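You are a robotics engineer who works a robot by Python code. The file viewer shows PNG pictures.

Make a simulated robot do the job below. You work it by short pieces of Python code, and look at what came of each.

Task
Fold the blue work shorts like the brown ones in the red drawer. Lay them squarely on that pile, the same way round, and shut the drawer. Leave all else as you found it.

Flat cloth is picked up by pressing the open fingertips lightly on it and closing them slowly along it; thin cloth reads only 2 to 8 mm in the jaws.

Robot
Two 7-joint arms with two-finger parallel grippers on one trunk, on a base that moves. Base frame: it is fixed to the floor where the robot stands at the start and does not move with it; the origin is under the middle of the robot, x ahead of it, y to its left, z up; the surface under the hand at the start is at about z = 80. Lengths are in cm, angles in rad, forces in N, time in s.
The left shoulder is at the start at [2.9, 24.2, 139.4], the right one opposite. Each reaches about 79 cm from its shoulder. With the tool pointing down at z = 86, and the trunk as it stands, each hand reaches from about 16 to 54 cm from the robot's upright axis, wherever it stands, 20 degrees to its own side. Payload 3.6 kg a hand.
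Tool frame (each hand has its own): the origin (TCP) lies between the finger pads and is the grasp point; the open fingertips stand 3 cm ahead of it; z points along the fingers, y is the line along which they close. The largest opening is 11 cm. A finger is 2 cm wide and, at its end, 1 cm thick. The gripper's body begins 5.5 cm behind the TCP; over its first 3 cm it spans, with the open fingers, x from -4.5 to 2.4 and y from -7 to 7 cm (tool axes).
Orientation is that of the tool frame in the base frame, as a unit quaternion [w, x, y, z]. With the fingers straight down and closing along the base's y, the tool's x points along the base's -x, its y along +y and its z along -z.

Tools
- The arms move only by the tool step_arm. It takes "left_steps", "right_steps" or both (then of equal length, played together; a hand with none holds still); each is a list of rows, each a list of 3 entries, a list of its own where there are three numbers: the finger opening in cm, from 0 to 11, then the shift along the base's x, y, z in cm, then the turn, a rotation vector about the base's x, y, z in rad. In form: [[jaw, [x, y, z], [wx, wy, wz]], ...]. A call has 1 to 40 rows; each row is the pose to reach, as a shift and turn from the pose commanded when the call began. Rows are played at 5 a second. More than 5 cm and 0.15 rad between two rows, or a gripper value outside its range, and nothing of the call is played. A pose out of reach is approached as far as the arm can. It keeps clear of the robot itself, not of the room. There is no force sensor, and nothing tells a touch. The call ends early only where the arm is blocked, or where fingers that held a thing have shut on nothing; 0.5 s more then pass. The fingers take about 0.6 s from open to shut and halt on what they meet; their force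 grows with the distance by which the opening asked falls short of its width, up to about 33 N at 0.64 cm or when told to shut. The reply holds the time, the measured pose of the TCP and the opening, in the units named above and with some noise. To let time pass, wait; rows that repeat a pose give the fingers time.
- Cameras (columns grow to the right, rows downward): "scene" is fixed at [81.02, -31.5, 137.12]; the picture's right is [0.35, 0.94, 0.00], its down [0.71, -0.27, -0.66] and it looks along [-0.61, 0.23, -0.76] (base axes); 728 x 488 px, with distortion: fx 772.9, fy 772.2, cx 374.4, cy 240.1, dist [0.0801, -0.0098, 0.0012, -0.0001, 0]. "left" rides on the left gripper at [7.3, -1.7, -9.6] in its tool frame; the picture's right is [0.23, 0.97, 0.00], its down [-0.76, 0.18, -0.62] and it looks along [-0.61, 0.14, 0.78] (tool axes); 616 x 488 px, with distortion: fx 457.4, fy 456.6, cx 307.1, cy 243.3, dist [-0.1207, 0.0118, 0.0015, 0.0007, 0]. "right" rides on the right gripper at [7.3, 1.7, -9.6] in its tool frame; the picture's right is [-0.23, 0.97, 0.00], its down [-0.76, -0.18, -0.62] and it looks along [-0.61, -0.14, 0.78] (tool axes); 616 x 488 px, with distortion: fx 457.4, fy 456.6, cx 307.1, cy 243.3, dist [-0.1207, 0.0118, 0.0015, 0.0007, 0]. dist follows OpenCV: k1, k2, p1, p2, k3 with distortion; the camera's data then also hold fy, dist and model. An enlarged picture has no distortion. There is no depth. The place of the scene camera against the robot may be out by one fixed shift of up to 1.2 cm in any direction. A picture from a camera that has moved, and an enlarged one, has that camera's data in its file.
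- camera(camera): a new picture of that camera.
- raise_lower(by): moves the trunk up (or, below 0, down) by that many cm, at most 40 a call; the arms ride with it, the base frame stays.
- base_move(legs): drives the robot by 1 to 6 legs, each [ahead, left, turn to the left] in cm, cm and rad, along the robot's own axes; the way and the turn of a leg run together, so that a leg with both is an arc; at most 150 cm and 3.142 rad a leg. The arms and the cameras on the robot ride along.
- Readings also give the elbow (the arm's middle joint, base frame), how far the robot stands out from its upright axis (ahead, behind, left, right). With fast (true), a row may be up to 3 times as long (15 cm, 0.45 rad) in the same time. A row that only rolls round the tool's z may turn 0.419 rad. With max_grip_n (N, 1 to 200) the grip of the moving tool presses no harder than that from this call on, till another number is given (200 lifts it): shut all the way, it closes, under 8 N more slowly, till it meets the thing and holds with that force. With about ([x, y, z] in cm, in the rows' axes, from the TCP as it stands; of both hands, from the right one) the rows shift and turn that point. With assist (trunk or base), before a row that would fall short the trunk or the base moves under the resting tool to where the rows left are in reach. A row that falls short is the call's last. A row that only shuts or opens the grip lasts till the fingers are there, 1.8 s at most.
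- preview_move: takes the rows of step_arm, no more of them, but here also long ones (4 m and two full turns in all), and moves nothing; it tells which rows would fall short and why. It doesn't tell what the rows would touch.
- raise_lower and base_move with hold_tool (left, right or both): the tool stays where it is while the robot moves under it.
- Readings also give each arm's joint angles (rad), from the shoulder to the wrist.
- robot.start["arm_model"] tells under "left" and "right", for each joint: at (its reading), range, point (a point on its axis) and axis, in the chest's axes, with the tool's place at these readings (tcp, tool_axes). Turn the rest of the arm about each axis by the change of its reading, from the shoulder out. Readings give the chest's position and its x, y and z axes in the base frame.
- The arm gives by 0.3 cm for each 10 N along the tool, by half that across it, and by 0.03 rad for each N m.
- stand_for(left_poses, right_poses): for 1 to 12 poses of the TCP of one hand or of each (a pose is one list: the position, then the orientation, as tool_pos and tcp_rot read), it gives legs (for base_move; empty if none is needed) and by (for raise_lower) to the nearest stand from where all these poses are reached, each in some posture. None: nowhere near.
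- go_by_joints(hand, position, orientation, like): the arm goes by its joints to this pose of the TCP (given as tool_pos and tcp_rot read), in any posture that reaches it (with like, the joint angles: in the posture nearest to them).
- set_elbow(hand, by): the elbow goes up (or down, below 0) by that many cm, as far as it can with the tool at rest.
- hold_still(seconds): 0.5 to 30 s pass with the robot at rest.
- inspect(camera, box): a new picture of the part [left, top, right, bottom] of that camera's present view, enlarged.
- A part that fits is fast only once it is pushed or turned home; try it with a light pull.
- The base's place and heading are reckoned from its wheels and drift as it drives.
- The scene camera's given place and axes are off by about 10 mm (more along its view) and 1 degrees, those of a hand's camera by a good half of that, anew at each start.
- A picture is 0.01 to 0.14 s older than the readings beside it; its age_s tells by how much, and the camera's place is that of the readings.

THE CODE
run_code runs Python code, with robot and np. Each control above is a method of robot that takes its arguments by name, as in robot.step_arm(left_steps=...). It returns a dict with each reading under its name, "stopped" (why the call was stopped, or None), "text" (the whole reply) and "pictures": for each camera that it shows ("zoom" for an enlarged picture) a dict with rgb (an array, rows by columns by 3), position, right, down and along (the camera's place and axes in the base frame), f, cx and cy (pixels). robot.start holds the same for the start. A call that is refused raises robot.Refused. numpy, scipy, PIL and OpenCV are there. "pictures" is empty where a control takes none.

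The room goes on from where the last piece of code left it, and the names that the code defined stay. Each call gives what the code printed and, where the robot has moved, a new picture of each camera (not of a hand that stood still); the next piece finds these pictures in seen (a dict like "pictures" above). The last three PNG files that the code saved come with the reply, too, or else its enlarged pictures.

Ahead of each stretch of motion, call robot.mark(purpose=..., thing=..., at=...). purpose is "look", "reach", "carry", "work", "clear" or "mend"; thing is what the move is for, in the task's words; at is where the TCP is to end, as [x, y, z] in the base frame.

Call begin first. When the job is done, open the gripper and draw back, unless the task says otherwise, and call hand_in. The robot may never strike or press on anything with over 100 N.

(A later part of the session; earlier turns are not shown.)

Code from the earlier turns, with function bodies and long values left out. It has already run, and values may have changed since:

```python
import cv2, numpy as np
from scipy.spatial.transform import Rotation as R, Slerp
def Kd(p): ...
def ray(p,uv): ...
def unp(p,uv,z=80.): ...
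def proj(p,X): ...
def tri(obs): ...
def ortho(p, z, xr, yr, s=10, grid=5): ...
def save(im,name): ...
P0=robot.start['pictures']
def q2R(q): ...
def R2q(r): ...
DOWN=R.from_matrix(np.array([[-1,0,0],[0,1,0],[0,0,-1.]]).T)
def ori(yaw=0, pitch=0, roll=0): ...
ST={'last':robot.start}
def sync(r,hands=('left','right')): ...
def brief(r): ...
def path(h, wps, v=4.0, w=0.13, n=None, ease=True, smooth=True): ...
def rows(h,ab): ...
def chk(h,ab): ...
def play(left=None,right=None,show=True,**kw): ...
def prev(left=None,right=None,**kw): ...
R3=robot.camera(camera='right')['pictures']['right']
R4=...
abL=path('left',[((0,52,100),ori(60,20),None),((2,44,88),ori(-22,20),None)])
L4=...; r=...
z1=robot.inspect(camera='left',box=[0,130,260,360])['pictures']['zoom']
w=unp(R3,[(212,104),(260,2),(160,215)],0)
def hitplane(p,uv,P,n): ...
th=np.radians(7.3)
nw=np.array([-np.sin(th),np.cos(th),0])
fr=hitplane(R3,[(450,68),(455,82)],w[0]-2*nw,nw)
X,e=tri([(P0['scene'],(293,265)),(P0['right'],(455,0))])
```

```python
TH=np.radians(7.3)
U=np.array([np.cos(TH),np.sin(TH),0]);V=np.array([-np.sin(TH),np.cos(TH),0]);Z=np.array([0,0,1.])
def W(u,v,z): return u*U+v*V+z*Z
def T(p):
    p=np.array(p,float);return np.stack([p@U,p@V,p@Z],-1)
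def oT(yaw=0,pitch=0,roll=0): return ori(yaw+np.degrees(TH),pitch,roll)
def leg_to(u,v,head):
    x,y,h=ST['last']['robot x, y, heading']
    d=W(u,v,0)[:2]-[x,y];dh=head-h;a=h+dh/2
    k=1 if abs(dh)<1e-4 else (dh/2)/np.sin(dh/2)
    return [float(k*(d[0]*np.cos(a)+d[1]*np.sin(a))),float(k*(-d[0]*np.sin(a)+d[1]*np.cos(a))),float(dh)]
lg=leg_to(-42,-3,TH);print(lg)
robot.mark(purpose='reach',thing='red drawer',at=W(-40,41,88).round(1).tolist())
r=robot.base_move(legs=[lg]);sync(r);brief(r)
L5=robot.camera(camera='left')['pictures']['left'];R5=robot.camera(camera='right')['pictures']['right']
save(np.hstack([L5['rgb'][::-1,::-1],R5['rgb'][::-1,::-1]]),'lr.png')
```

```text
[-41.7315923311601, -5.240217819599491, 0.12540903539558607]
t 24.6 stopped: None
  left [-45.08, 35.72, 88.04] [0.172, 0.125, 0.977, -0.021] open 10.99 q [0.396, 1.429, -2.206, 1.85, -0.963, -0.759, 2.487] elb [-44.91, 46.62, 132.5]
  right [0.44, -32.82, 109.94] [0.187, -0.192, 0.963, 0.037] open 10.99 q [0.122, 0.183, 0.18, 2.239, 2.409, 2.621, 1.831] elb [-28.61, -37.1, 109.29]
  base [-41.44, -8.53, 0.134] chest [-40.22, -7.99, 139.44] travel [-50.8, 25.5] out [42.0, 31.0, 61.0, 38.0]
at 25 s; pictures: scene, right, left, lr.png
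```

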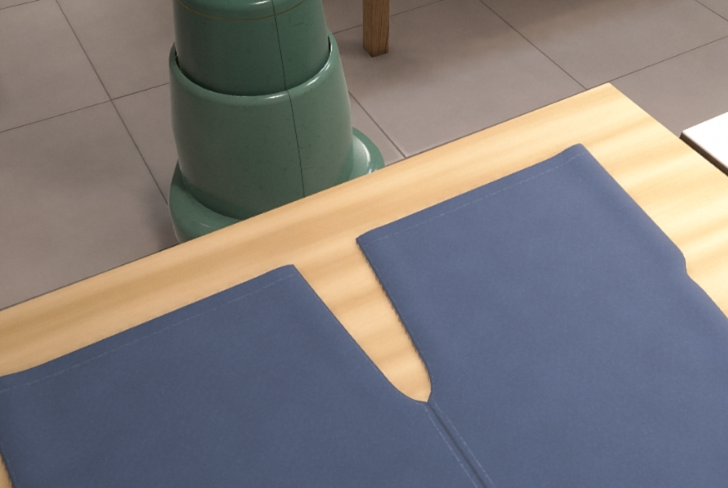

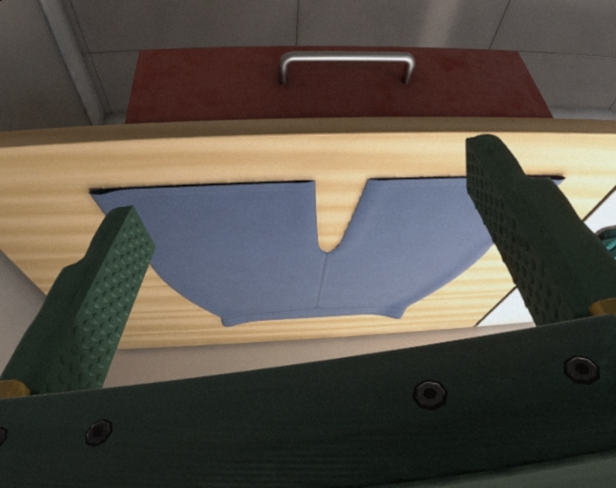

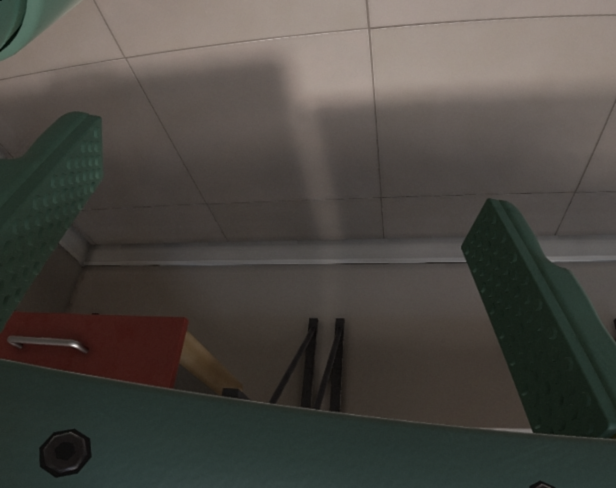

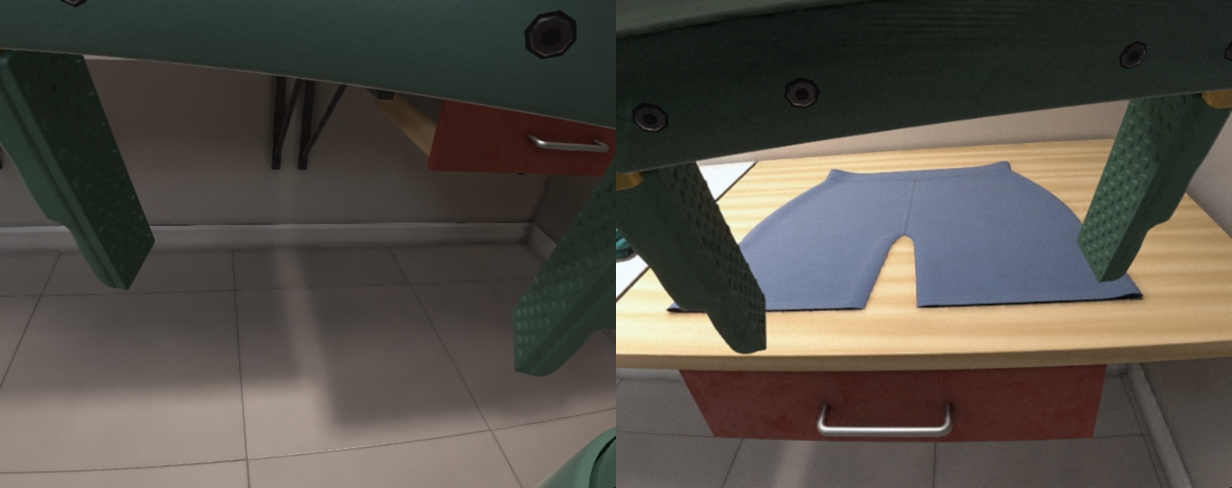

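```python
zr=robot.inspect(camera='right',box=[255,10,445,160])['pictures']['zoom']
zl=robot.inspect(camera='left',box=[0,270,200,428])['pictures']['zoom']
save(zr['rgb'],'zr.png');save(zl['rgb'],'zl.png')
print({k:v for k,v in zr.items() if k!='rgb'})
```

```text
{'position': array([ -9.8 , -35.25, 116.13]), 'right': array([-0.1789,  0.9804,  0.083 ]), 'down': array([0.5036, 0.0187, 0.8637]), 'along': array([ 0.8452,  0.1963, -0.4971]), 'f': 1383.0, 'cx': 171.4, 'cy': 741.4, 'age_s': 0.026}
at 25 s; pictures: zr.png, zl.png
```

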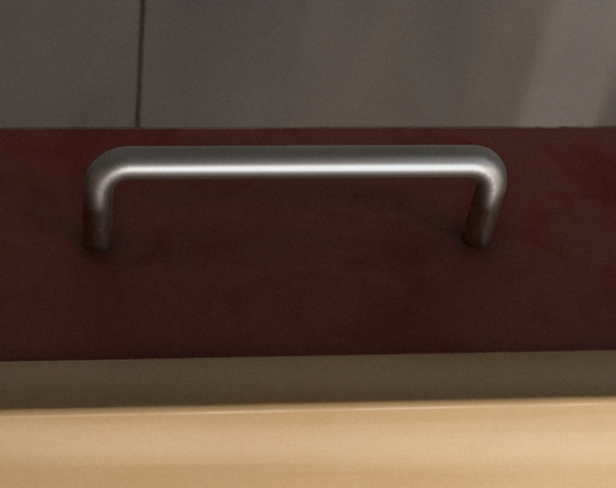

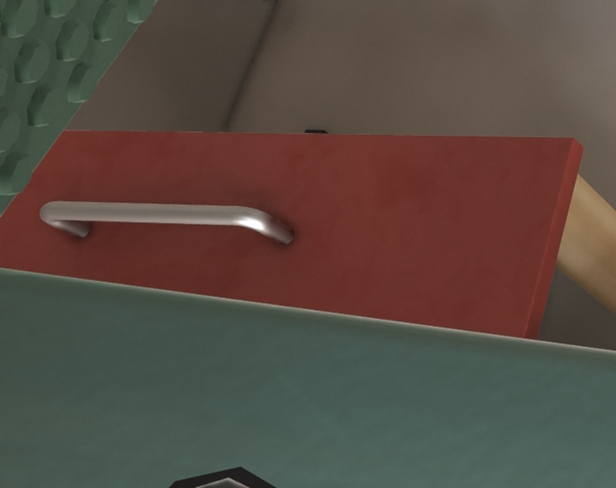

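```python
for nm,a,b in [('foot R',(97,246),(84,232)),('foot L',(476,242),(288,238)),('bend R',(106,170),(48,212)),('bend L',(488,167),(253,218))]:
    X,e=tri([(zr,a),(zl,b)]);print(nm,T(X).round(1),e)
X,e=tri([(R5,(517,51)),(zl,(573,138))]);print('lower left corner',T(X).round(1),e)
print('front',T(hitplane(R5,[(139,50),(517,51),(125,122),(553,118)],X,U)).round(1))
print('table edge',T(unp(R5,[(10,146),(300,133),(600,132)],79.5)).round(1))
print('shorts',T(unp(R5,[(90,191),(314,182),(367,179),(563,178),(326,253),(224,324),(400,318)],80)).round(1))
print('shorts scene',T(unp(P0['scene'],[(293,265),(357,238),(582,145),(427,402)],80)).round(1))
```

```text
foot R [ 24.7 -30.8  70.3] [0.11, 0.11]
foot L [ 25.  -14.8  70.2] [0.21, 0.21]
bend R [ 21.  -30.6  70.2] [0.0, 0.0]
bend L [ 21.4 -15.2  70.1] [0.21, 0.21]
lower left corner [25.4  4.1 62.4] [0.32, 0.32]
front [[ 25.4 -50.2  61.6]
 [ 25.4   4.2  62. ]
 [ 25.4 -50.1  75.4]
 [ 25.4   4.3  75.9]]
table edge [[ 24.1 -62.6  79.5]
 [ 24.1 -29.4  79.5]
 [ 24.1   9.1  79.5]]
shorts [[ 32.6 -56.   80. ]
 [ 32.7 -27.3  80. ]
 [ 32.4 -20.4  80. ]
 [ 33.1   8.5  80. ]
 [ 52.1 -24.   80. ]
 [ 82.8 -44.1  80. ]
 [ 85.8  -3.4  80. ]]
shorts scene [[ 31.8 -26.6  80. ]
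 [ 31.6 -19.6  80. ]
 [ 31.2   8.1  80. ]
 [ 50.3 -22.7  80. ]]
at 25 s; pictures: none, as the robot has not moved
```

```python
RT=R.from_euler('z',TH)
def oH(p,yaw=90): return RT*R.from_euler('y',-p,degrees=True)*R.from_euler('z',yaw,degrees=True)*DOWN
def pose(p,q): return [float(a) for a in p]+R2q(q)
for p in (55,65,75):
    try:
        r=robot.stand_for(right_poses=[pose(W(u,-22.8,70.8),oH(p)) for u in (19.5,0,-16)])
        print(p,r['text'])
    except Exception as ex: print(ex)
```

```text
55 legs: []
by: -30.0
65 legs: []
by: -30.0
75 legs: []
by: -30.0
at 25 s; pictures: scene
```

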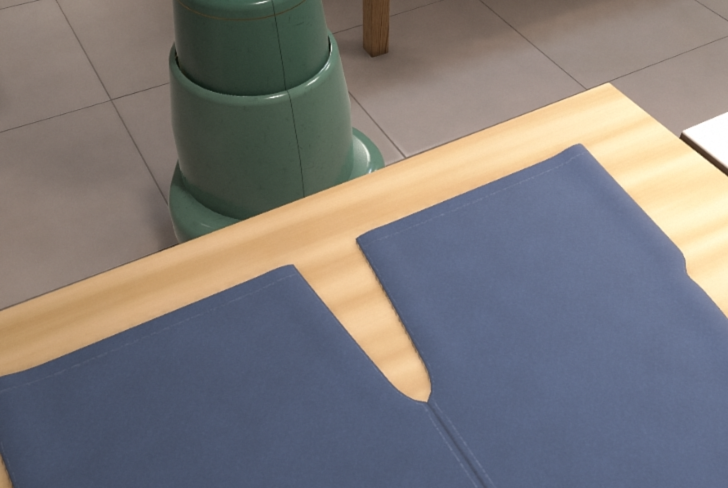

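```python
robot.mark(purpose='reach',thing='red drawer',at=W(11,-22.8,74.7).round(1).tolist())
r=robot.raise_lower(by=-28);sync(r);brief(r)
HQ=oH(65);zt=HQ.apply([0,0,1]);H0=W(20.7,-22.8,70.2)
abR=path('right',[(H0-10*zt,HQ,5.0)])
abL=path('left',[(W(-22,28,80),oT(-30,15),None),(W(-10,3,98),oT(-45,5),None)])
n=max(len(abR),len(abL))
abR=path('right',[(H0-10*zt,HQ,5.0)],n=n);abL=path('left',[(W(-22,28,80),oT(-30,15),None),(W(-10,3,98),oT(-45,5),None)],n=n)
r=prev(left=abL,right=abR)
r=prev(right=abR+[(H0-1.3*zt,HQ,5.0)]+[(H0-1.3*zt-k*U,HQ,0) for k in range(5,41,5)])
```

```text
t 28.5 stopped: None
  left [-45.18, 35.73, 60.1] [0.172, 0.123, 0.977, -0.022] open 10.99 q [-0.223, 1.401, -1.517, 1.784, -1.114, -0.852, 2.569] elb [-42.09, 46.71, 103.69]
  right [0.28, -32.87, 82.12] [0.189, -0.193, 0.962, 0.036] open 10.99 q [0.145, 0.082, 0.302, 2.475, 2.18, 2.861, 1.518] elb [-27.4, -34.1, 80.0]
  base [-41.41, -8.52, 0.134] chest [-33.49, -7.07, 111.53] travel [-22.8, 53.5] out [41.0, 31.0, 60.0, 38.0]
L (19, np.float64(3.66), 0.033)
R (19, np.float64(1.1), 0.084)
left hand would fall short: row 7, 8, 9, 10, 11, 12, 13, 14, 15, 16, 17, 18, 19 (row 7: joint 4 at its end (1 is at the shoulder); short by 3.3 cm and 0.017 rad; another posture of the arm reaches the last pose; with assist the robot looks for a place from which the rows are in reach)
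R (28, np.float64(8.7), 0.084)
every row is in reach
at 28 s; pictures: scene, right, left
```

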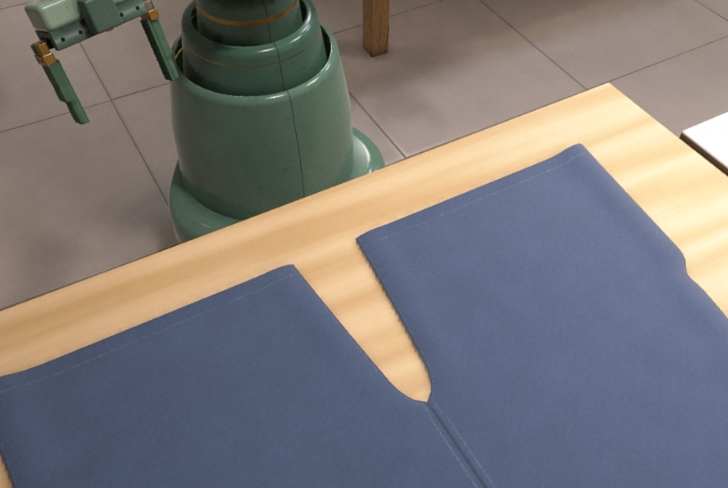

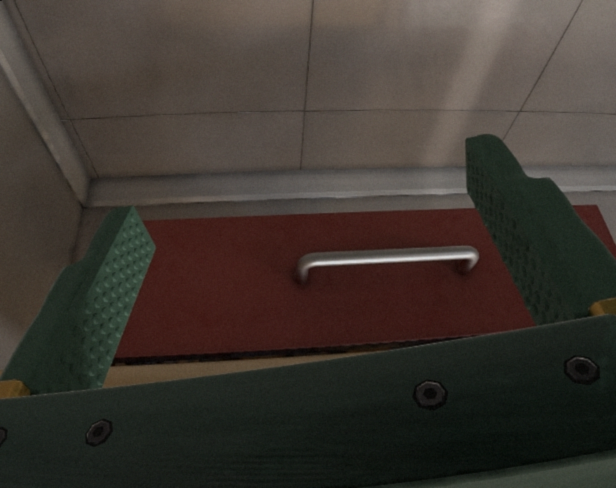

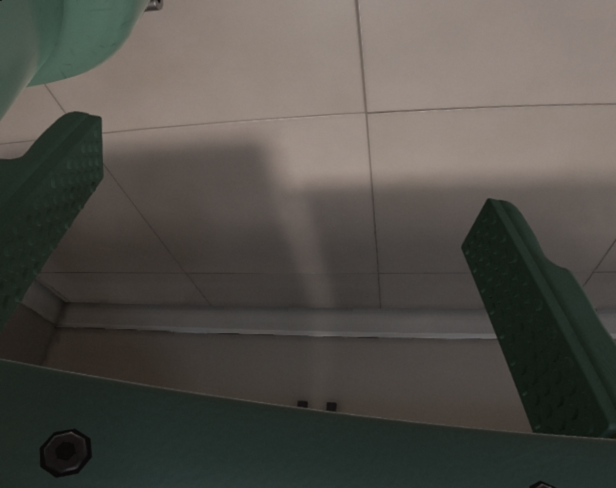

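```python
R6=seen['right']
wl=[(W(-12,33,76),oT(-35,15),None),(W(2,14,94),oT(-55,5),None),(W(4,-2,100),oT(-75,0),None)]
abL=path('left',wl,v=4.3);abR=path('right',[(H0-10*zt,HQ,5.0)],n=len(abL))
r=prev(left=abL,right=abR)
if 'every row' in r['text']:
    robot.mark(purpose='reach',thing='red drawer handle',at=(H0-10*zt).round(1).tolist())
    r=play(left=abL,right=abR)
```

```text
L (22, np.float64(4.12), 0.079)
R (22, np.float64(0.94), 0.072)
left hand would fall short: row 20, 21, 22 (row 20: joint 1, 2 at its end (1 is at the shoulder); short by 3.8 cm and 0.07 rad; another posture of the arm reaches the last pose; with assist the robot looks for a place from which the rows are in reach)
at 28 s; pictures: scene
```

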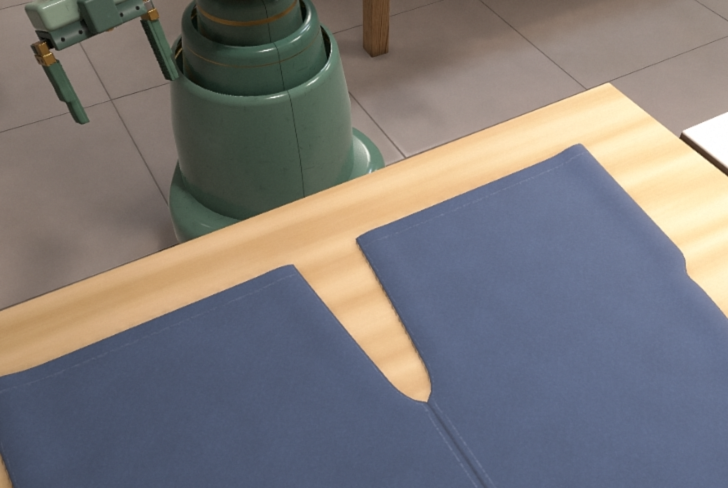

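```python
from scipy.optimize import least_squares
AM=robot.start['arm_model']
def chestT(r=None):
    r=r or ST['last'];return np.array(r['chest position'],float),np.array(r['chest axes'],float).T
def fk(h,q,ch=None,pts=False):
    m=AM[h];Rm=np.eye(3);t=np.zeros(3);PP=[]
    for i in range(7):
        a=np.array(m['axis'][i]);a=a/np.linalg.norm(a);p=np.array(m['point'][i])
        PP.append(Rm@p+t)
        Ri=R.from_rotvec(a*(q[i]-m['at'][i])).as_matrix()
        t=Rm@(p-Ri@p)+t;Rm=Rm@Ri
    c,C=ch if ch is not None else chestT()
    P=C@(Rm@np.array(m['tcp'])+t)+c;Q=R.from_matrix(C@Rm@np.array(m['tool_axes']).T)
    if pts: return P,Q,np.array([C@p+c for p in PP])
    return P,Q
r=ST['last'];print(r['chest axes'])
for h in('left','right'):
    P,Q,pp=fk(h,r[h+'_joint angles'],pts=True);print(P.round(2),r[h+'_tool_pos'],np.round(R2q(Q),3),pp[3].round(1),r[h+'_elbow'])
def ik(h,P,Q,q0,ch=None,wq=0.05):
    lo,hi=np.array(AM[h]['range']).T;q0=np.clip(q0,lo+.03,hi-.03)
    def f(q):
        p,o=fk(h,q,ch);return np.r_[p-P,30*(o*Q.inv()).as_rotvec(),wq*(q-q0)]
    s=least_squares(f,q0,bounds=(lo+.02,hi-.02));return s.x,np.linalg.norm(s.fun[:6])
qL0=np.array(robot.start['left_joint angles']);qR0=np.array(robot.start['right_joint angles'])
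for tg,o in [(W(4,-2,100),oT(-75,0)),(W(2,2,96),oT(-60,0))]:
  for q0 in (qL0,np.array(r['left_joint angles']),np.array([1,1,-1.3,1.7,-0.5,-1,0])):
    q,e=ik('left',tg,o,q0);print(q.round(2),round(e,2),T(fk('left',q,pts=True)[2][3]).round(0))
for wl in ([(W(-12,33,76),oT(-35,15),None),(W(2,14,92),oT(-55,5),None),(W(4,4,96),oT(-70,0),None)],[(W(-10,33,74),oT(-35,15),None),(W(6,16,88),oT(-55,5),None),(W(7,3,96),oT(-75,0),None)]):
    prev(left=path('left',wl,v=4.3))
```

```text
[[0.9672, 0.1293, -0.2189], [-0.1325, 0.9912, -0.0002], [0.2169, 0.0292, 0.9758]]
[-45.18  35.69  60.1 ] [-45.18, 35.73, 60.1] [ 0.173  0.123  0.977 -0.022] [-42.1  46.7 103.7] [-42.09, 46.71, 103.69]
[  0.26 -32.87  82.15] [0.28, -32.87, 82.12] [ 0.189 -0.192  0.962  0.036] [-27.5 -34.1  80. ] [-27.4, -34.1, 80.0]
[ 1.66  0.17 -1.17  1.7   2.53 -2.57  1.21] 0.0 [ -1.  24. 108.]
[-1.13  2.55  1.56  2.03 -1.9   1.72  2.73] 9.27 [ -6.  37. 117.]
[ 2.05  0.24 -1.63  1.7   2.42 -1.88  0.74] 0.0 [ -2.  26. 119.]
[ 1.56  0.32 -1.19  1.9   2.44 -2.49  1.44] 0.0 [ -2.  29. 105.]
[-1.13  2.55  1.47  2.04 -1.91  1.7   2.98] 5.7 [ -6.  37. 117.]
[ 2.03  0.38 -1.71  1.9   2.3  -1.75  0.99] 0.0 [ -3.  30. 118.]
L (20, np.float64(4.13), 0.096)
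every row is in reach
L (22, np.float64(3.94), 0.085)
every row is in reach
at 28 s; pictures: scene
```

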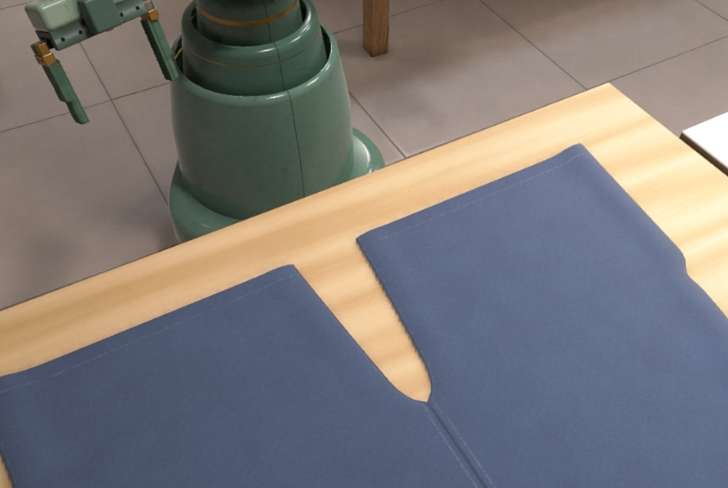

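```python
tg,o=W(3,0,98),oT(-68,0)
q1,e=ik('left',tg,o,np.array([1.4,0.5,-1.2,1.8,2.0,-2.2,1.3]));print(q1.round(2),e)
q0=np.array(ST['last']['left_joint angles'])
for s in np.linspace(0,1,9):
    P,Q,pp=fk('left',q0+(q1-q0)*s,pts=True);print(T(P).round(0),T(Q.apply([0,0,1])).round(2),T(pp[3]).round(0))
```

```text
[ 1.71  0.28 -1.29  1.81  2.42 -2.34  1.19] 8.67411103184817e-05
[-40.  41.  60.] [ 0.32 -0.13 -0.94] [-36.  52. 104.]
[-28.  40.  57.] [ 0.53  0.09 -0.84] [-35.  50.  99.]
[-17.  38.  56.] [ 0.56  0.28 -0.78] [-32.  48.  95.]
[-7. 34. 58.] [ 0.49  0.38 -0.79] [-27.  46.  92.]
[ 0. 28. 61.] [ 0.38  0.35 -0.86] [-21.  43.  91.]
[ 6. 20. 68.] [ 0.27  0.23 -0.93] [-14.  39.  93.]
[ 8. 12. 77.] [ 0.17  0.09 -0.98] [-9. 36. 97.]
[ 7.  5. 88.] [ 0.08  0.   -1.  ] [ -4.  32. 102.]
[ 3.  0. 98.] [ 0. -0. -1.] [ -2.  28. 109.]
at 28 s; pictures: none, as the robot has not moved
```

```python
robot.mark(purpose='look',thing='brown shorts in the red drawer',at=tg.round(1).tolist())
r=robot.go_by_joints(hand='left',position=tg.tolist(),orientation=R2q(o),like=q1.tolist());sync(r);brief(r)
abR=path('right',[(H0-10*zt,HQ,5.0)])
robot.mark(purpose='reach',thing='red drawer handle',at=(H0-10*zt).round(1).tolist())
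r=play(right=abR)
R7=robot.camera(camera='right')['pictures']['right']
im=R7['rgb'].copy()
for uv in proj(R7,[W(24.7,-30.8,70.3),W(25,-14.8,70.2),H0,W(20.7,-28,70.2),W(20.7,-17,70.2)]): cv2.circle(im,tuple(int(a) for a in uv),4,(0,255,0),1)
save(im,'r7.png')
```

```text
t 33.1 stopped: None
  left [3.09, 0.34, 97.98] [-0.001, 0.506, 0.863, -0.001] open 10.99 q [1.759, 0.291, -1.344, 1.805, 2.396, -2.241, 1.121] elb [-5.09, 27.4, 110.8]
  right [0.39, -32.84, 81.96] [0.187, -0.193, 0.962, 0.037] open 10.99 q [0.145, 0.077, 0.302, 2.473, 2.178, 2.857, 1.515] elb [-27.52, -34.0, 79.98]
  base [-41.41, -8.52, 0.134] chest [-33.4, -7.09, 111.52] travel [-22.8, 53.5] out [52.0, 31.0, 36.0, 38.0]
t 37.8 stopped: None
  left [3.05, 0.39, 97.95] [-0.001, 0.505, 0.863, -0.001] open 10.99 q [1.758, 0.293, -1.346, 1.808, 2.396, -2.239, 1.122] elb [-5.21, 27.52, 110.7]
  right [14.38, -21.2, 74.44] [-0.403, 0.633, -0.557, 0.355] open 4.89 q [0.068, 0.073, -0.187, 1.929, 2.674, 0.768, 1.71] elb [-30.0, -32.81, 79.9]
  base [-41.41, -8.52, 0.134] chest [-33.4, -7.09, 111.52] travel [-22.8, 53.5] out [58.0, 31.0, 36.0, 31.0]
at 38 s; pictures: scene, right, left, r7.png
```

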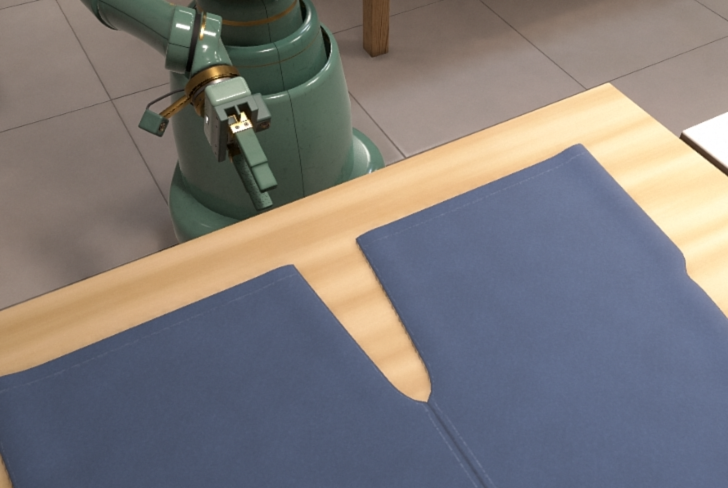

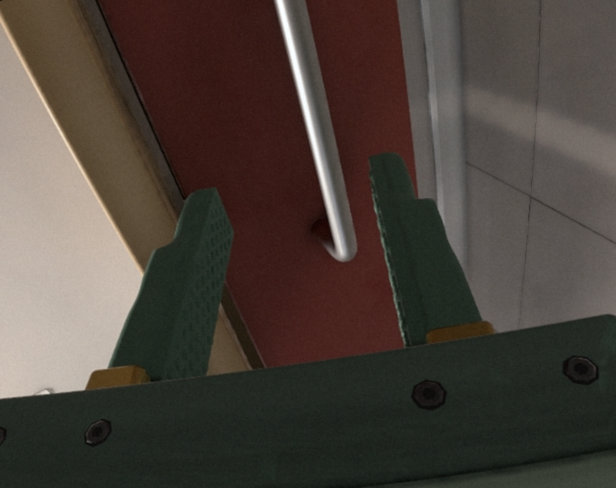

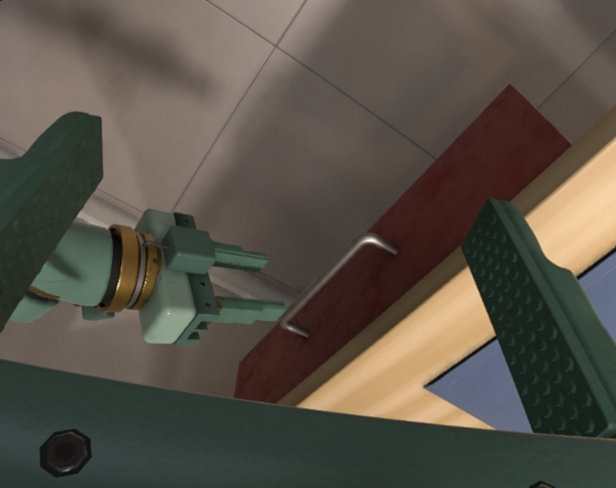

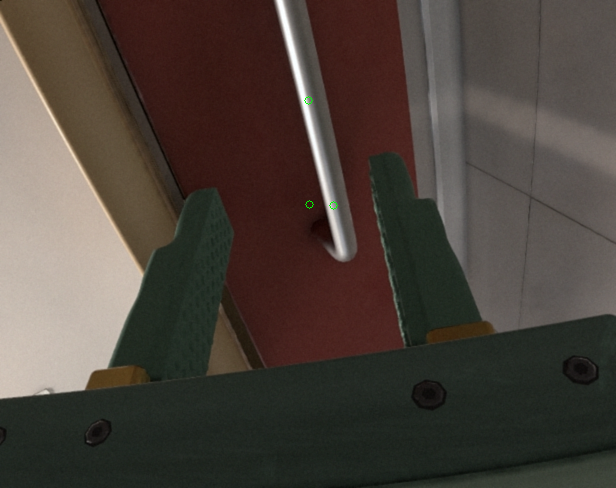

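```python
L7=seen['left']
X,e=tri([(R7,(321,229)),(L7,(394,252)),(R6,(465,266))]);print('foot L',T(X).round(2),e)
X,e=tri([(R7,(321,229)),(R6,(465,266))]);print('foot L',T(X).round(2),e)
X,e=tri([(L7,(306,334)),(R6,(301,281)),(zr,(97,246))]);print('foot R',T(X).round(2),e)
# bar as intersection of sight planes
def plane(p,a,b):
    r=ray(p,[a,b]);n=np.cross(r[0],r[1]);n/=np.linalg.norm(n);return n,n@np.array(p['position'])
pls=[plane(R7,(290,5),(340,230)),plane(L7,(292,310),(358,243)),plane(R6,(325,260),(455,254)),plane(zr,(150,162),(450,161))]
for v in(-28,-23,-18):
    A=np.array([[n@U,n@Z] for n,d in pls]);b=np.array([d-v*(n@V) for n,d in pls])
    s=np.linalg.lstsq(A,b,rcond=None)[0];print(v,s.round(2),(A@s-b).round(2))
```

```text
foot L [ 24.04 -14.09  69.97] [0.59, 0.19, 0.64]
foot L [ 20.04 -16.57  71.5 ] [0.11, 0.11]
foot R [ 24.61 -30.77  69.95] [0.33, 0.11, 0.24]
-28 [20.5 70.1] [ 0.05  0.2  -0.   -0.23]
-23 [20.45 70.18] [ 0.03  0.2   0.03 -0.25]
-18 [20.4  70.26] [ 0.01  0.21  0.06 -0.27]
at 38 s; pictures: none, as the robot has not moved
```

```python
H0=W(20.45,-22.8,70.2);G=H0-1.3*zt
robot.mark(purpose='reach',thing='red drawer handle',at=G.round(1).tolist())
ab=path('right',[(G,HQ,4.5)],v=3)+[(G,HQ,0)]
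r=play(right=ab,show=False);print(r['right_opening'],T(r['right_tool_pos']).round(2))
if 0.6<r['right_opening']<2.0:
    robot.mark(purpose='work',thing='red drawer',at=(G-28*U).round(1).tolist())
    r=play(right=path('right',[(G-28*U,HQ,0)],v=2.8));print(T(r['right_tool_pos']).round(2))
```

```text
1.16 [ 18.93 -22.75  70.23]
t 42.6 stopped: None
  left [3.17, 0.38, 97.91] [-0.001, 0.505, 0.863, -0.002] open 10.99 q [1.761, 0.295, -1.344, 1.808, 2.398, -2.239, 1.124] elb [-5.08, 27.51, 110.69]
  right [-5.68, -23.68, 70.15] [-0.4, 0.637, -0.558, 0.351] open 1.16 q [-0.604, 0.012, -0.154, 2.162, 2.44, 0.295, 2.063] elb [-49.11, -33.53, 87.8]
  base [-41.41, -8.51, 0.134] chest [-33.24, -7.08, 111.43] travel [-22.8, 53.5] out [52.0, 31.0, 36.0, 30.0]
[ -8.64 -22.77  70.15]
at 43 s; pictures: scene, right
```

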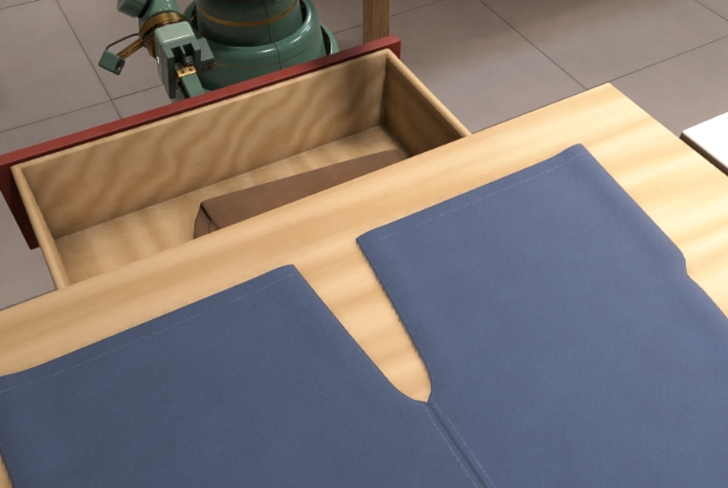

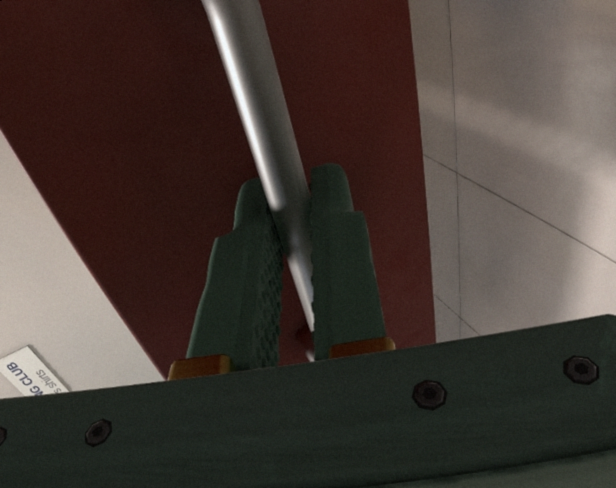

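```python
L8=robot.camera(camera='left')['pictures']['left'];S8=seen['scene']
def orthoT(p,z,ur,vr,s=10,grid=5):
    q=dict(p)
    for k in('position','right','down','along'): q[k]=T(p[k])
    return ortho(q,z,ur,vr,s,grid)
save(L8['rgb'],'l8.png');save(orthoT(L8,66,(-10,35),(-55,10),s=14),'o8.png')
```

```text
at 43 s; pictures: l8.png, o8.png
```

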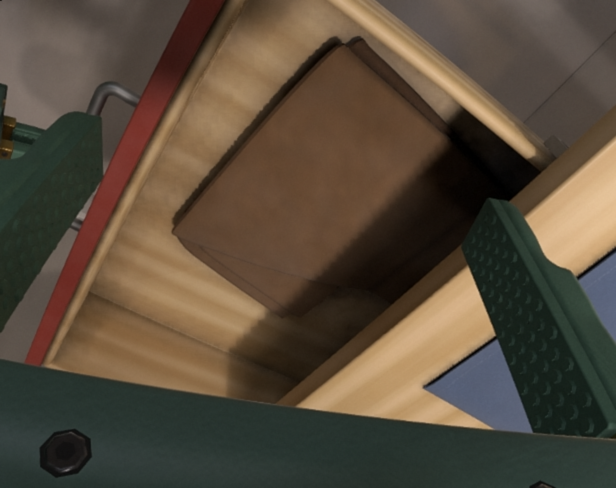

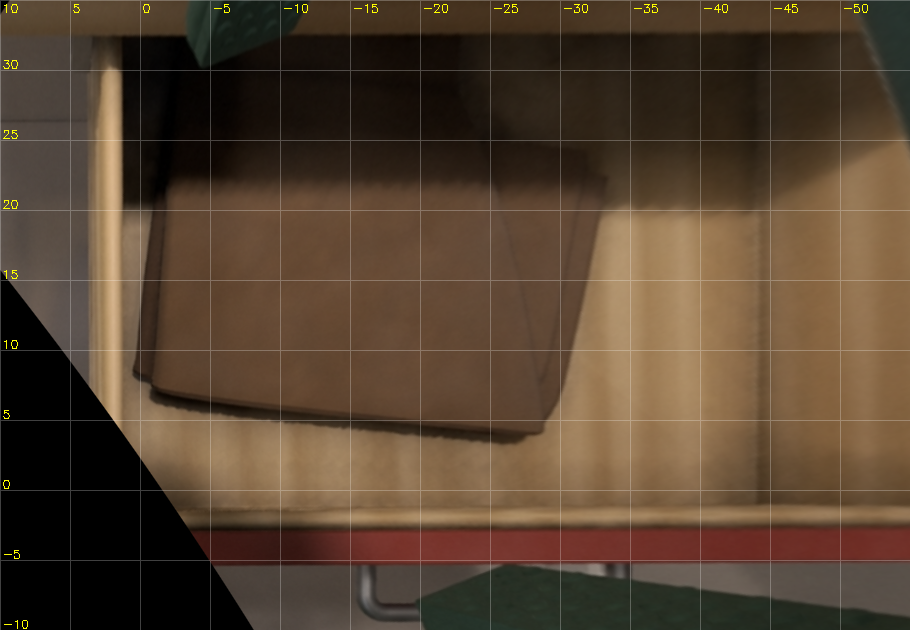

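```python
G2=G-37*U-0.5*Z
ab=path('right',[(G2,HQ,0)],v=1.5)
robot.mark(purpose='work',thing='red drawer',at=G2.round(1).tolist())
r=play(right=ab);print(T(r['right_tool_pos']).round(2))
L9=robot.camera(camera='left')['pictures']['left']
def bright(im,g=0.6): return (255*np.clip((im/255.)**g,0,1)).astype(np.uint8)
save(bright(L9['rgb']),'l9.png');save(bright(orthoT(L9,64,(-15,35),(-55,10),s=14)),'o9.png')
```

```text
t 44.6 stopped: None
  left [3.12, 0.37, 97.9] [-0.001, 0.505, 0.863, -0.002] open 10.99 q [1.761, 0.293, -1.346, 1.808, 2.398, -2.239, 1.124] elb [-5.08, 27.51, 110.69]
  right [-14.53, -24.83, 70.07] [-0.405, 0.635, -0.555, 0.354] open 1.16 q [-0.897, -0.159, -0.047, 2.169, 2.457, -0.113, 2.155] elb [-55.2, -29.29, 95.0]
  base [-41.41, -8.52, 0.134] chest [-33.32, -7.08, 111.45] travel [-22.8, 53.5] out [52.0, 31.0, 36.0, 30.0]
[-17.57 -22.78  70.07]
at 45 s; pictures: scene, right, l9.png, o9.png
```

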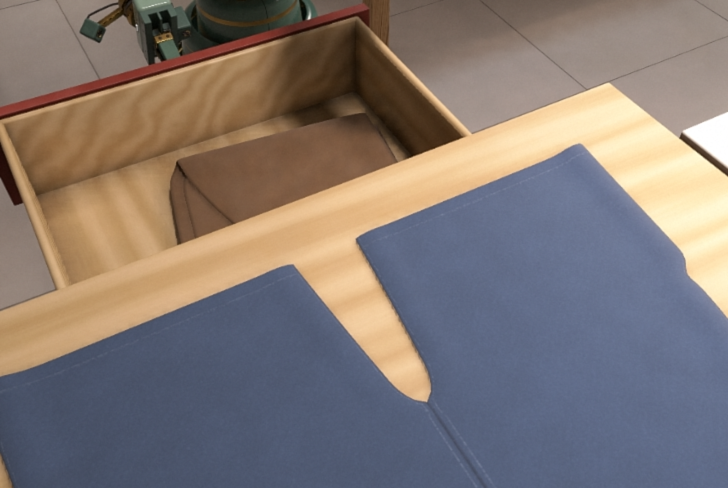

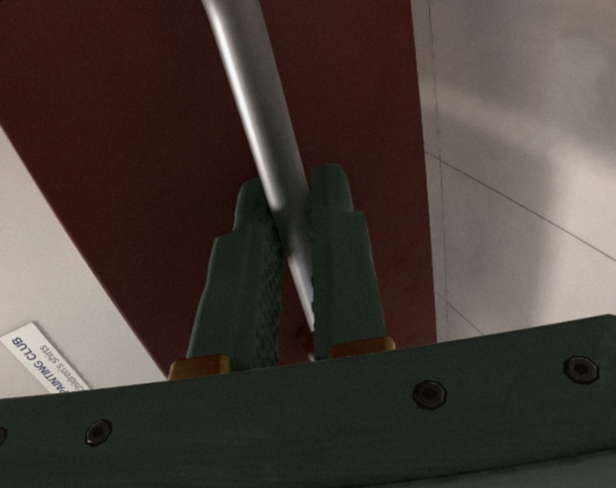

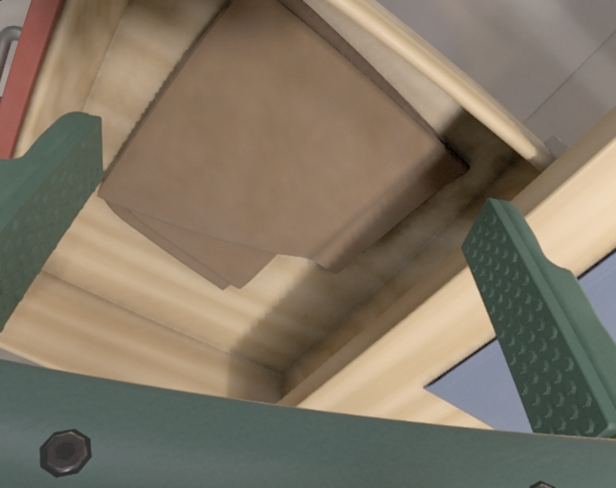

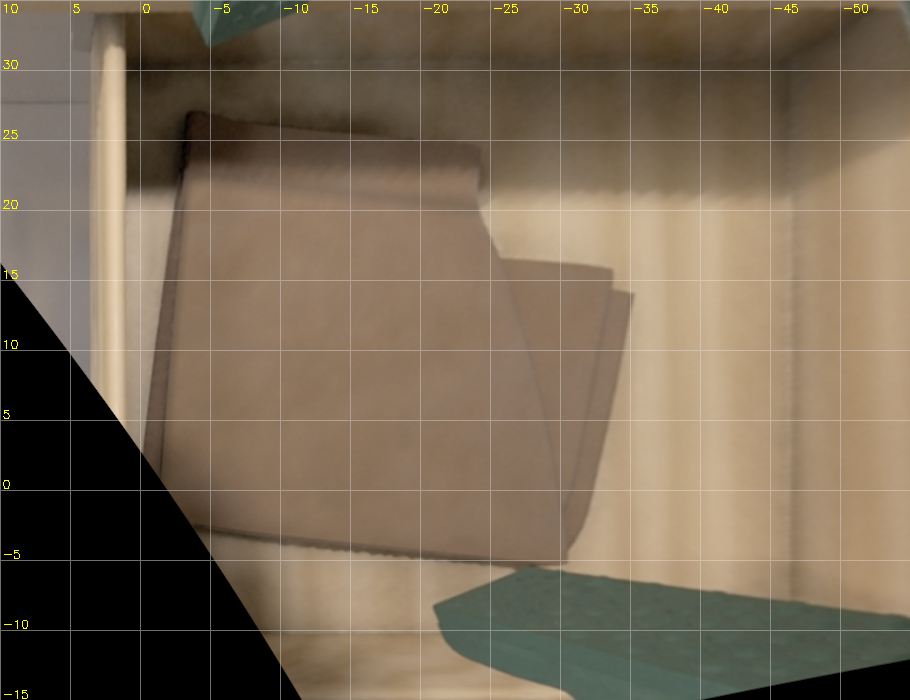

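```python
S9=seen['scene']
def norm(im,lo=1,hi=97,g=0.8):
    a,b=np.percentile(im,lo),np.percentile(im,hi)
    return (255*np.clip((im.astype(float)-a)/(b-a),0,1)**g).astype(np.uint8)
def up(im,k): return cv2.resize(np.ascontiguousarray(im),None,fx=k,fy=k,interpolation=cv2.INTER_CUBIC)
za=robot.inspect(camera='left',box=[80,130,320,320])['pictures']['zoom']
zb=robot.inspect(camera='left',box=[260,90,500,300])['pictures']['zoom']
zc=robot.inspect(camera='left',box=[190,0,430,190])['pictures']['zoom']
zd=robot.inspect(camera='scene',box=[150,90,410,260])['pictures']['zoom']
save(np.hstack([norm(za['rgb']),norm(cv2.resize(zc['rgb'],za['rgb'].shape[1::-1]))]),'za.png');save(up(norm(zb['rgb'],1,80,0.6),1.5),'zb.png');save(up(norm(zd['rgb'],1,75),1.5),'zd.png')
```

```text
at 45 s; pictures: za.png, zb.png, zd.png
```

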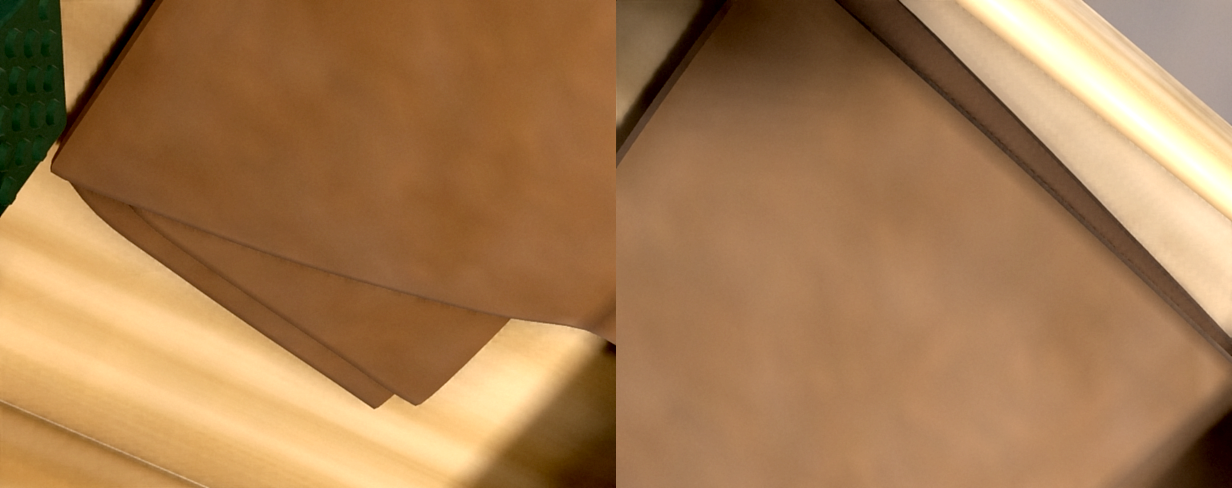

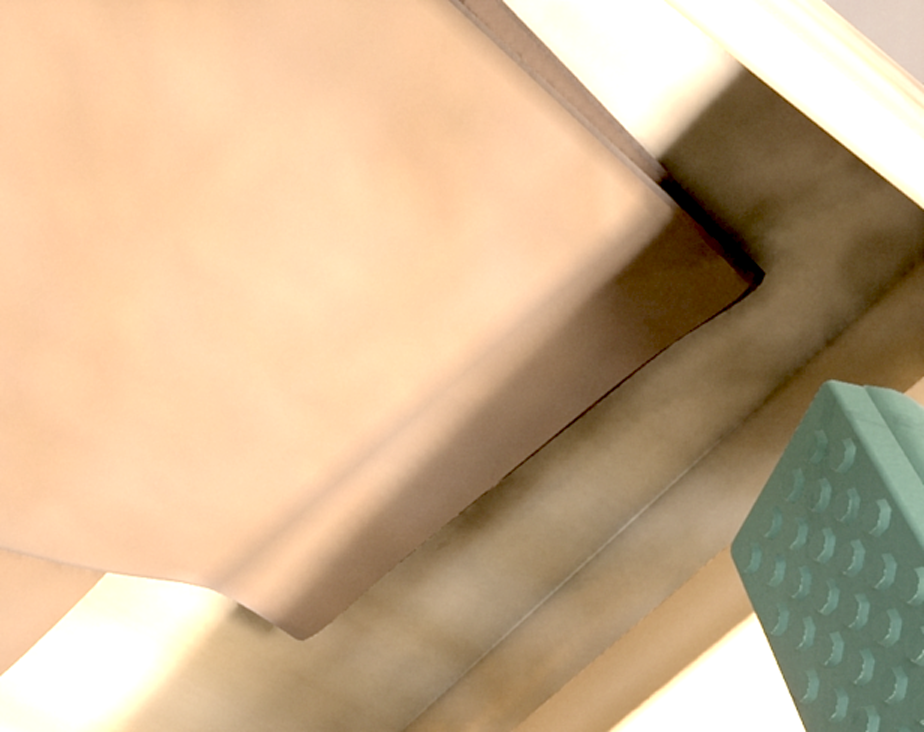

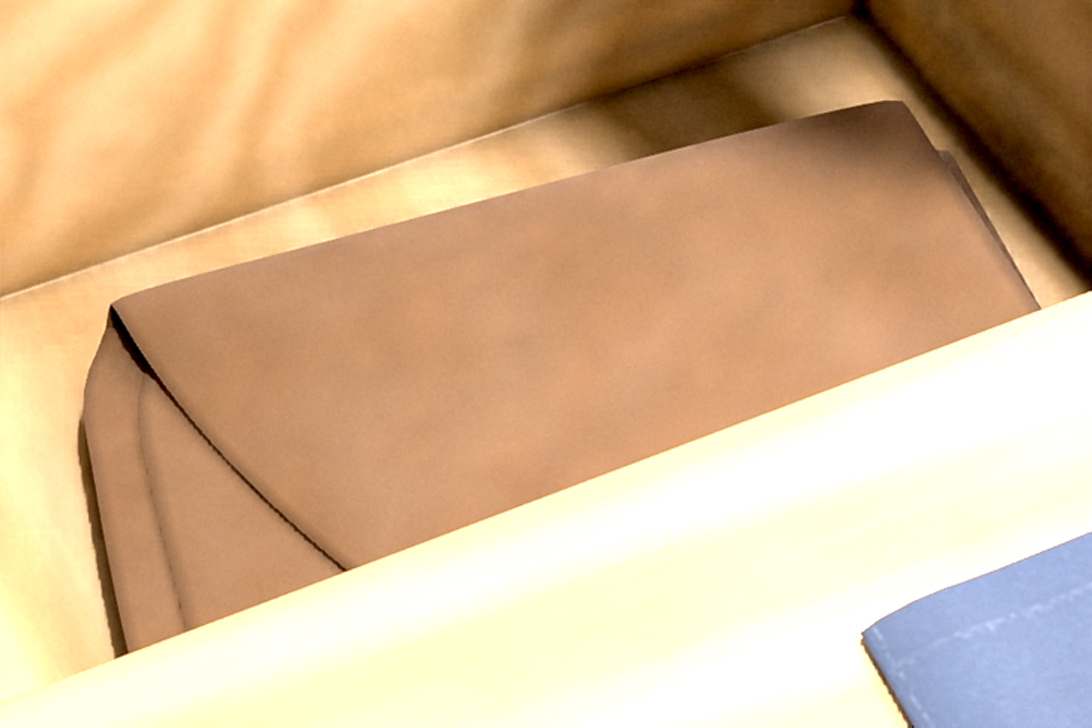

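```python
a=robot.inspect(camera='left',box=[85,140,185,230])['pictures']['zoom']
b=robot.inspect(camera='left',box=[165,0,275,95])['pictures']['zoom']
c=robot.inspect(camera='left',box=[380,80,490,185])['pictures']['zoom']
d=robot.inspect(camera='left',box=[270,0,390,100])['pictures']['zoom']
e1=robot.inspect(camera='scene',box=[150,145,250,250])['pictures']['zoom']
e2=robot.inspect(camera='scene',box=[320,95,420,180])['pictures']['zoom']
def tile(ims,w=616,h=500): 
    out=[]
    for im in ims:
        k=min(w/im.shape[1],h/im.shape[0]);t=np.zeros((h,w,3),np.uint8);x=cv2.resize(np.ascontiguousarray(im),None,fx=k,fy=k,interpolation=cv2.INTER_CUBIC)[:h,:w];t[:x.shape[0],:x.shape[1]]=x;out.append(t)
    return np.hstack(out)
save(np.vstack([tile([norm(a['rgb'],0,90,0.6),norm(b['rgb'],0,90,0.6)]),tile([norm(c['rgb'],0,90,0.5),norm(d['rgb'],0,80,0.6)])]),'za.png')
save(tile([norm(e1['rgb'],0,70,0.7),norm(e2['rgb'],0,80,0.7)]),'zb.png')
save(up(norm(L8['rgb'][20:140,260:420],0,90,0.6),6),'zc.png')
```

```text
at 45 s; pictures: za.png, zb.png, zc.png
```

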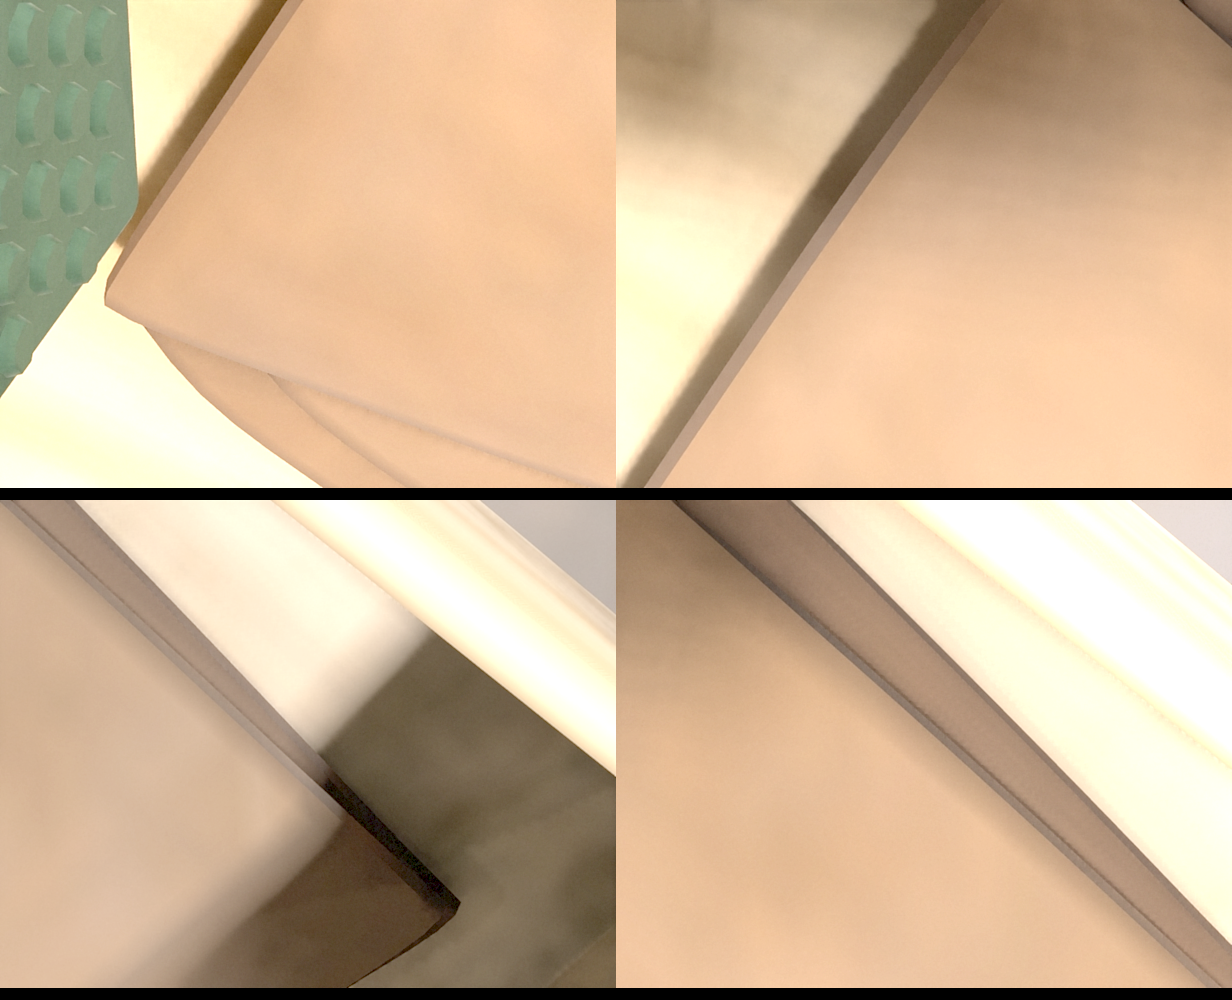

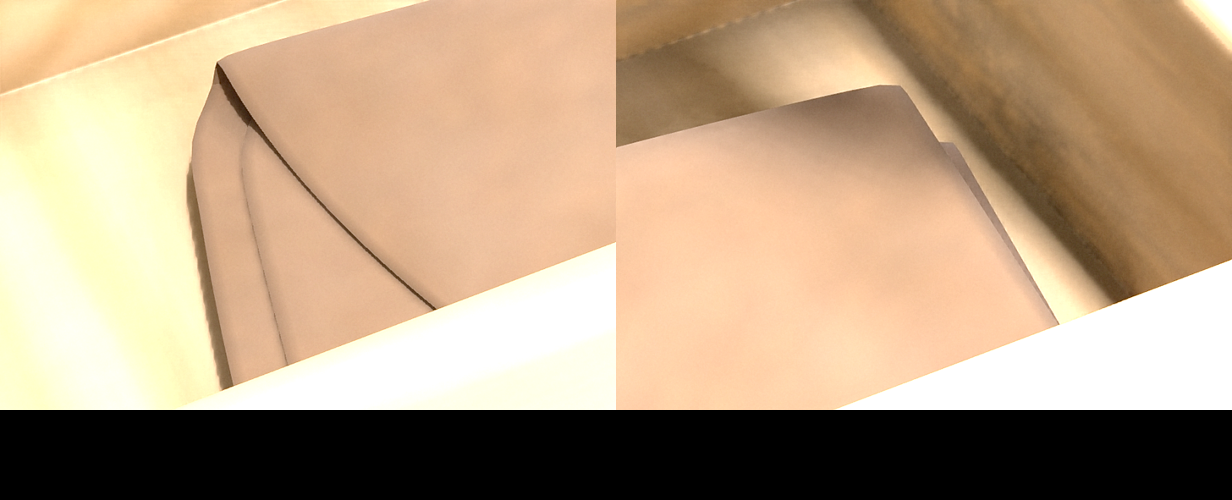

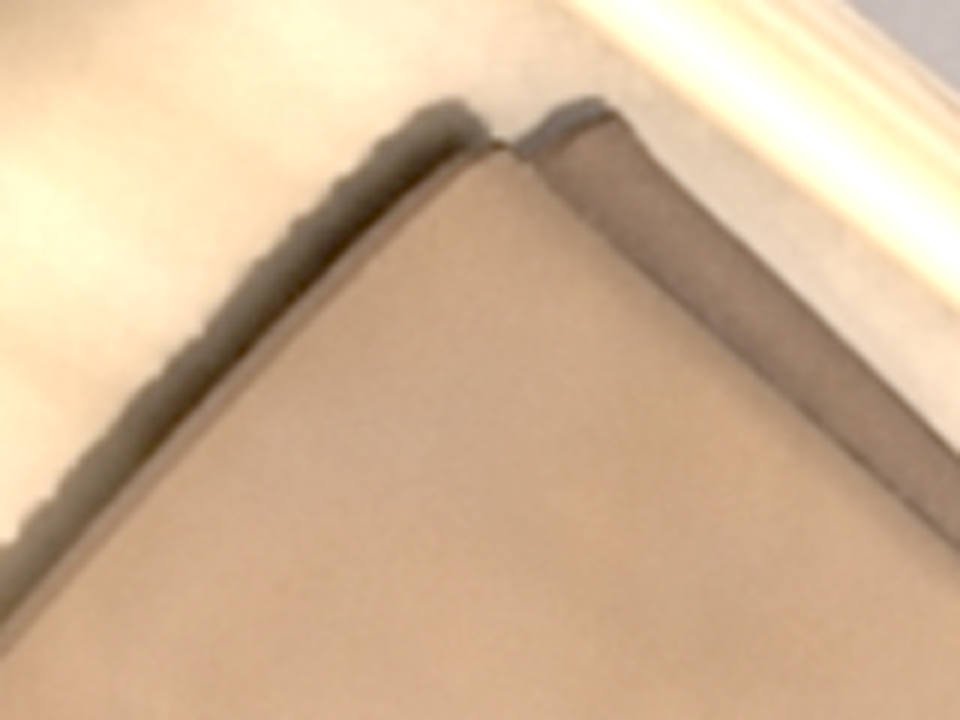

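```python
def shifted(p,d):
    q=dict(p);q['position']=np.array(p['position'])+d;return q
L8s=shifted(L8,-8.93*U);S8s=shifted(S8,-8.93*U)
def t_(nm,obs):
    X,e=tri(obs);print(nm,T(X).round(1),e);return X
t_('near right top',[(a,(106,302)),(e1,(217*e1['rgb'].shape[1]/476,63*e1['rgb'].shape[1]/476))]) if False else None
print(a['rgb'].shape,e1['rgb'].shape,e2['rgb'].shape,c['rgb'].shape)
t_('near right top',[(L9,(100,194)),(S9,(178,161))])
t_('near right top (left only)',[(L9,(100,194)),(L8s,(173,234))])
t_('near left top',[(L8s,(344,44)),(S9,(365,113))])
t_('near left lower',[(L8s,(362,39)),(S9,(374,123))])
t_('floor corner front right',[(L8s,(88,291)),(S9,(37,196))])
t_('floor corner front left',[(L9,(131,2)),(S9,(355,91))])
t_('rim corner front right',[(L8s,(50,364)),(S9,(4,121))])
t_('leg corner inner',[(L9,(242,289)),(L8s,(299,316))])
t_('leg corner outer',[(L9,(226,290)),(L8s,(283,317))])
t_('hem corner R in',[(L9,(424,386)),(S9,(357,238))])
```

```text
(488, 616, 3) (485, 728, 3) (485, 728, 3) (488, 616, 3)
near right top [ -4.6 -29.   64.7] [0.46, 0.46]
near right top (left only) [ -4.7 -27.7  67.1] [0.14, 0.14]
near left top [-1.2 -1.4 64.5] [0.35, 0.35]
near left lower [ 0.1 -0.4 63.2] [0.52, 0.52]
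floor corner front right [ -9.6 -47.3  62.5] [0.76, 0.76]
floor corner front left [-6.5 -4.4 68. ] [3.76, 3.76]
rim corner front right [ -9.7 -47.   75.3] [0.83, 0.83]
leg corner inner [ 15.6 -32.5  65.2] [0.02, 0.02]
leg corner outer [ 14.2 -34.2  64.8] [0.0, 0.0]
hem corner R in [ 31.9 -19.9  80.4] [0.1, 0.1]
at 45 s; pictures: none, as the robot has not moved
```

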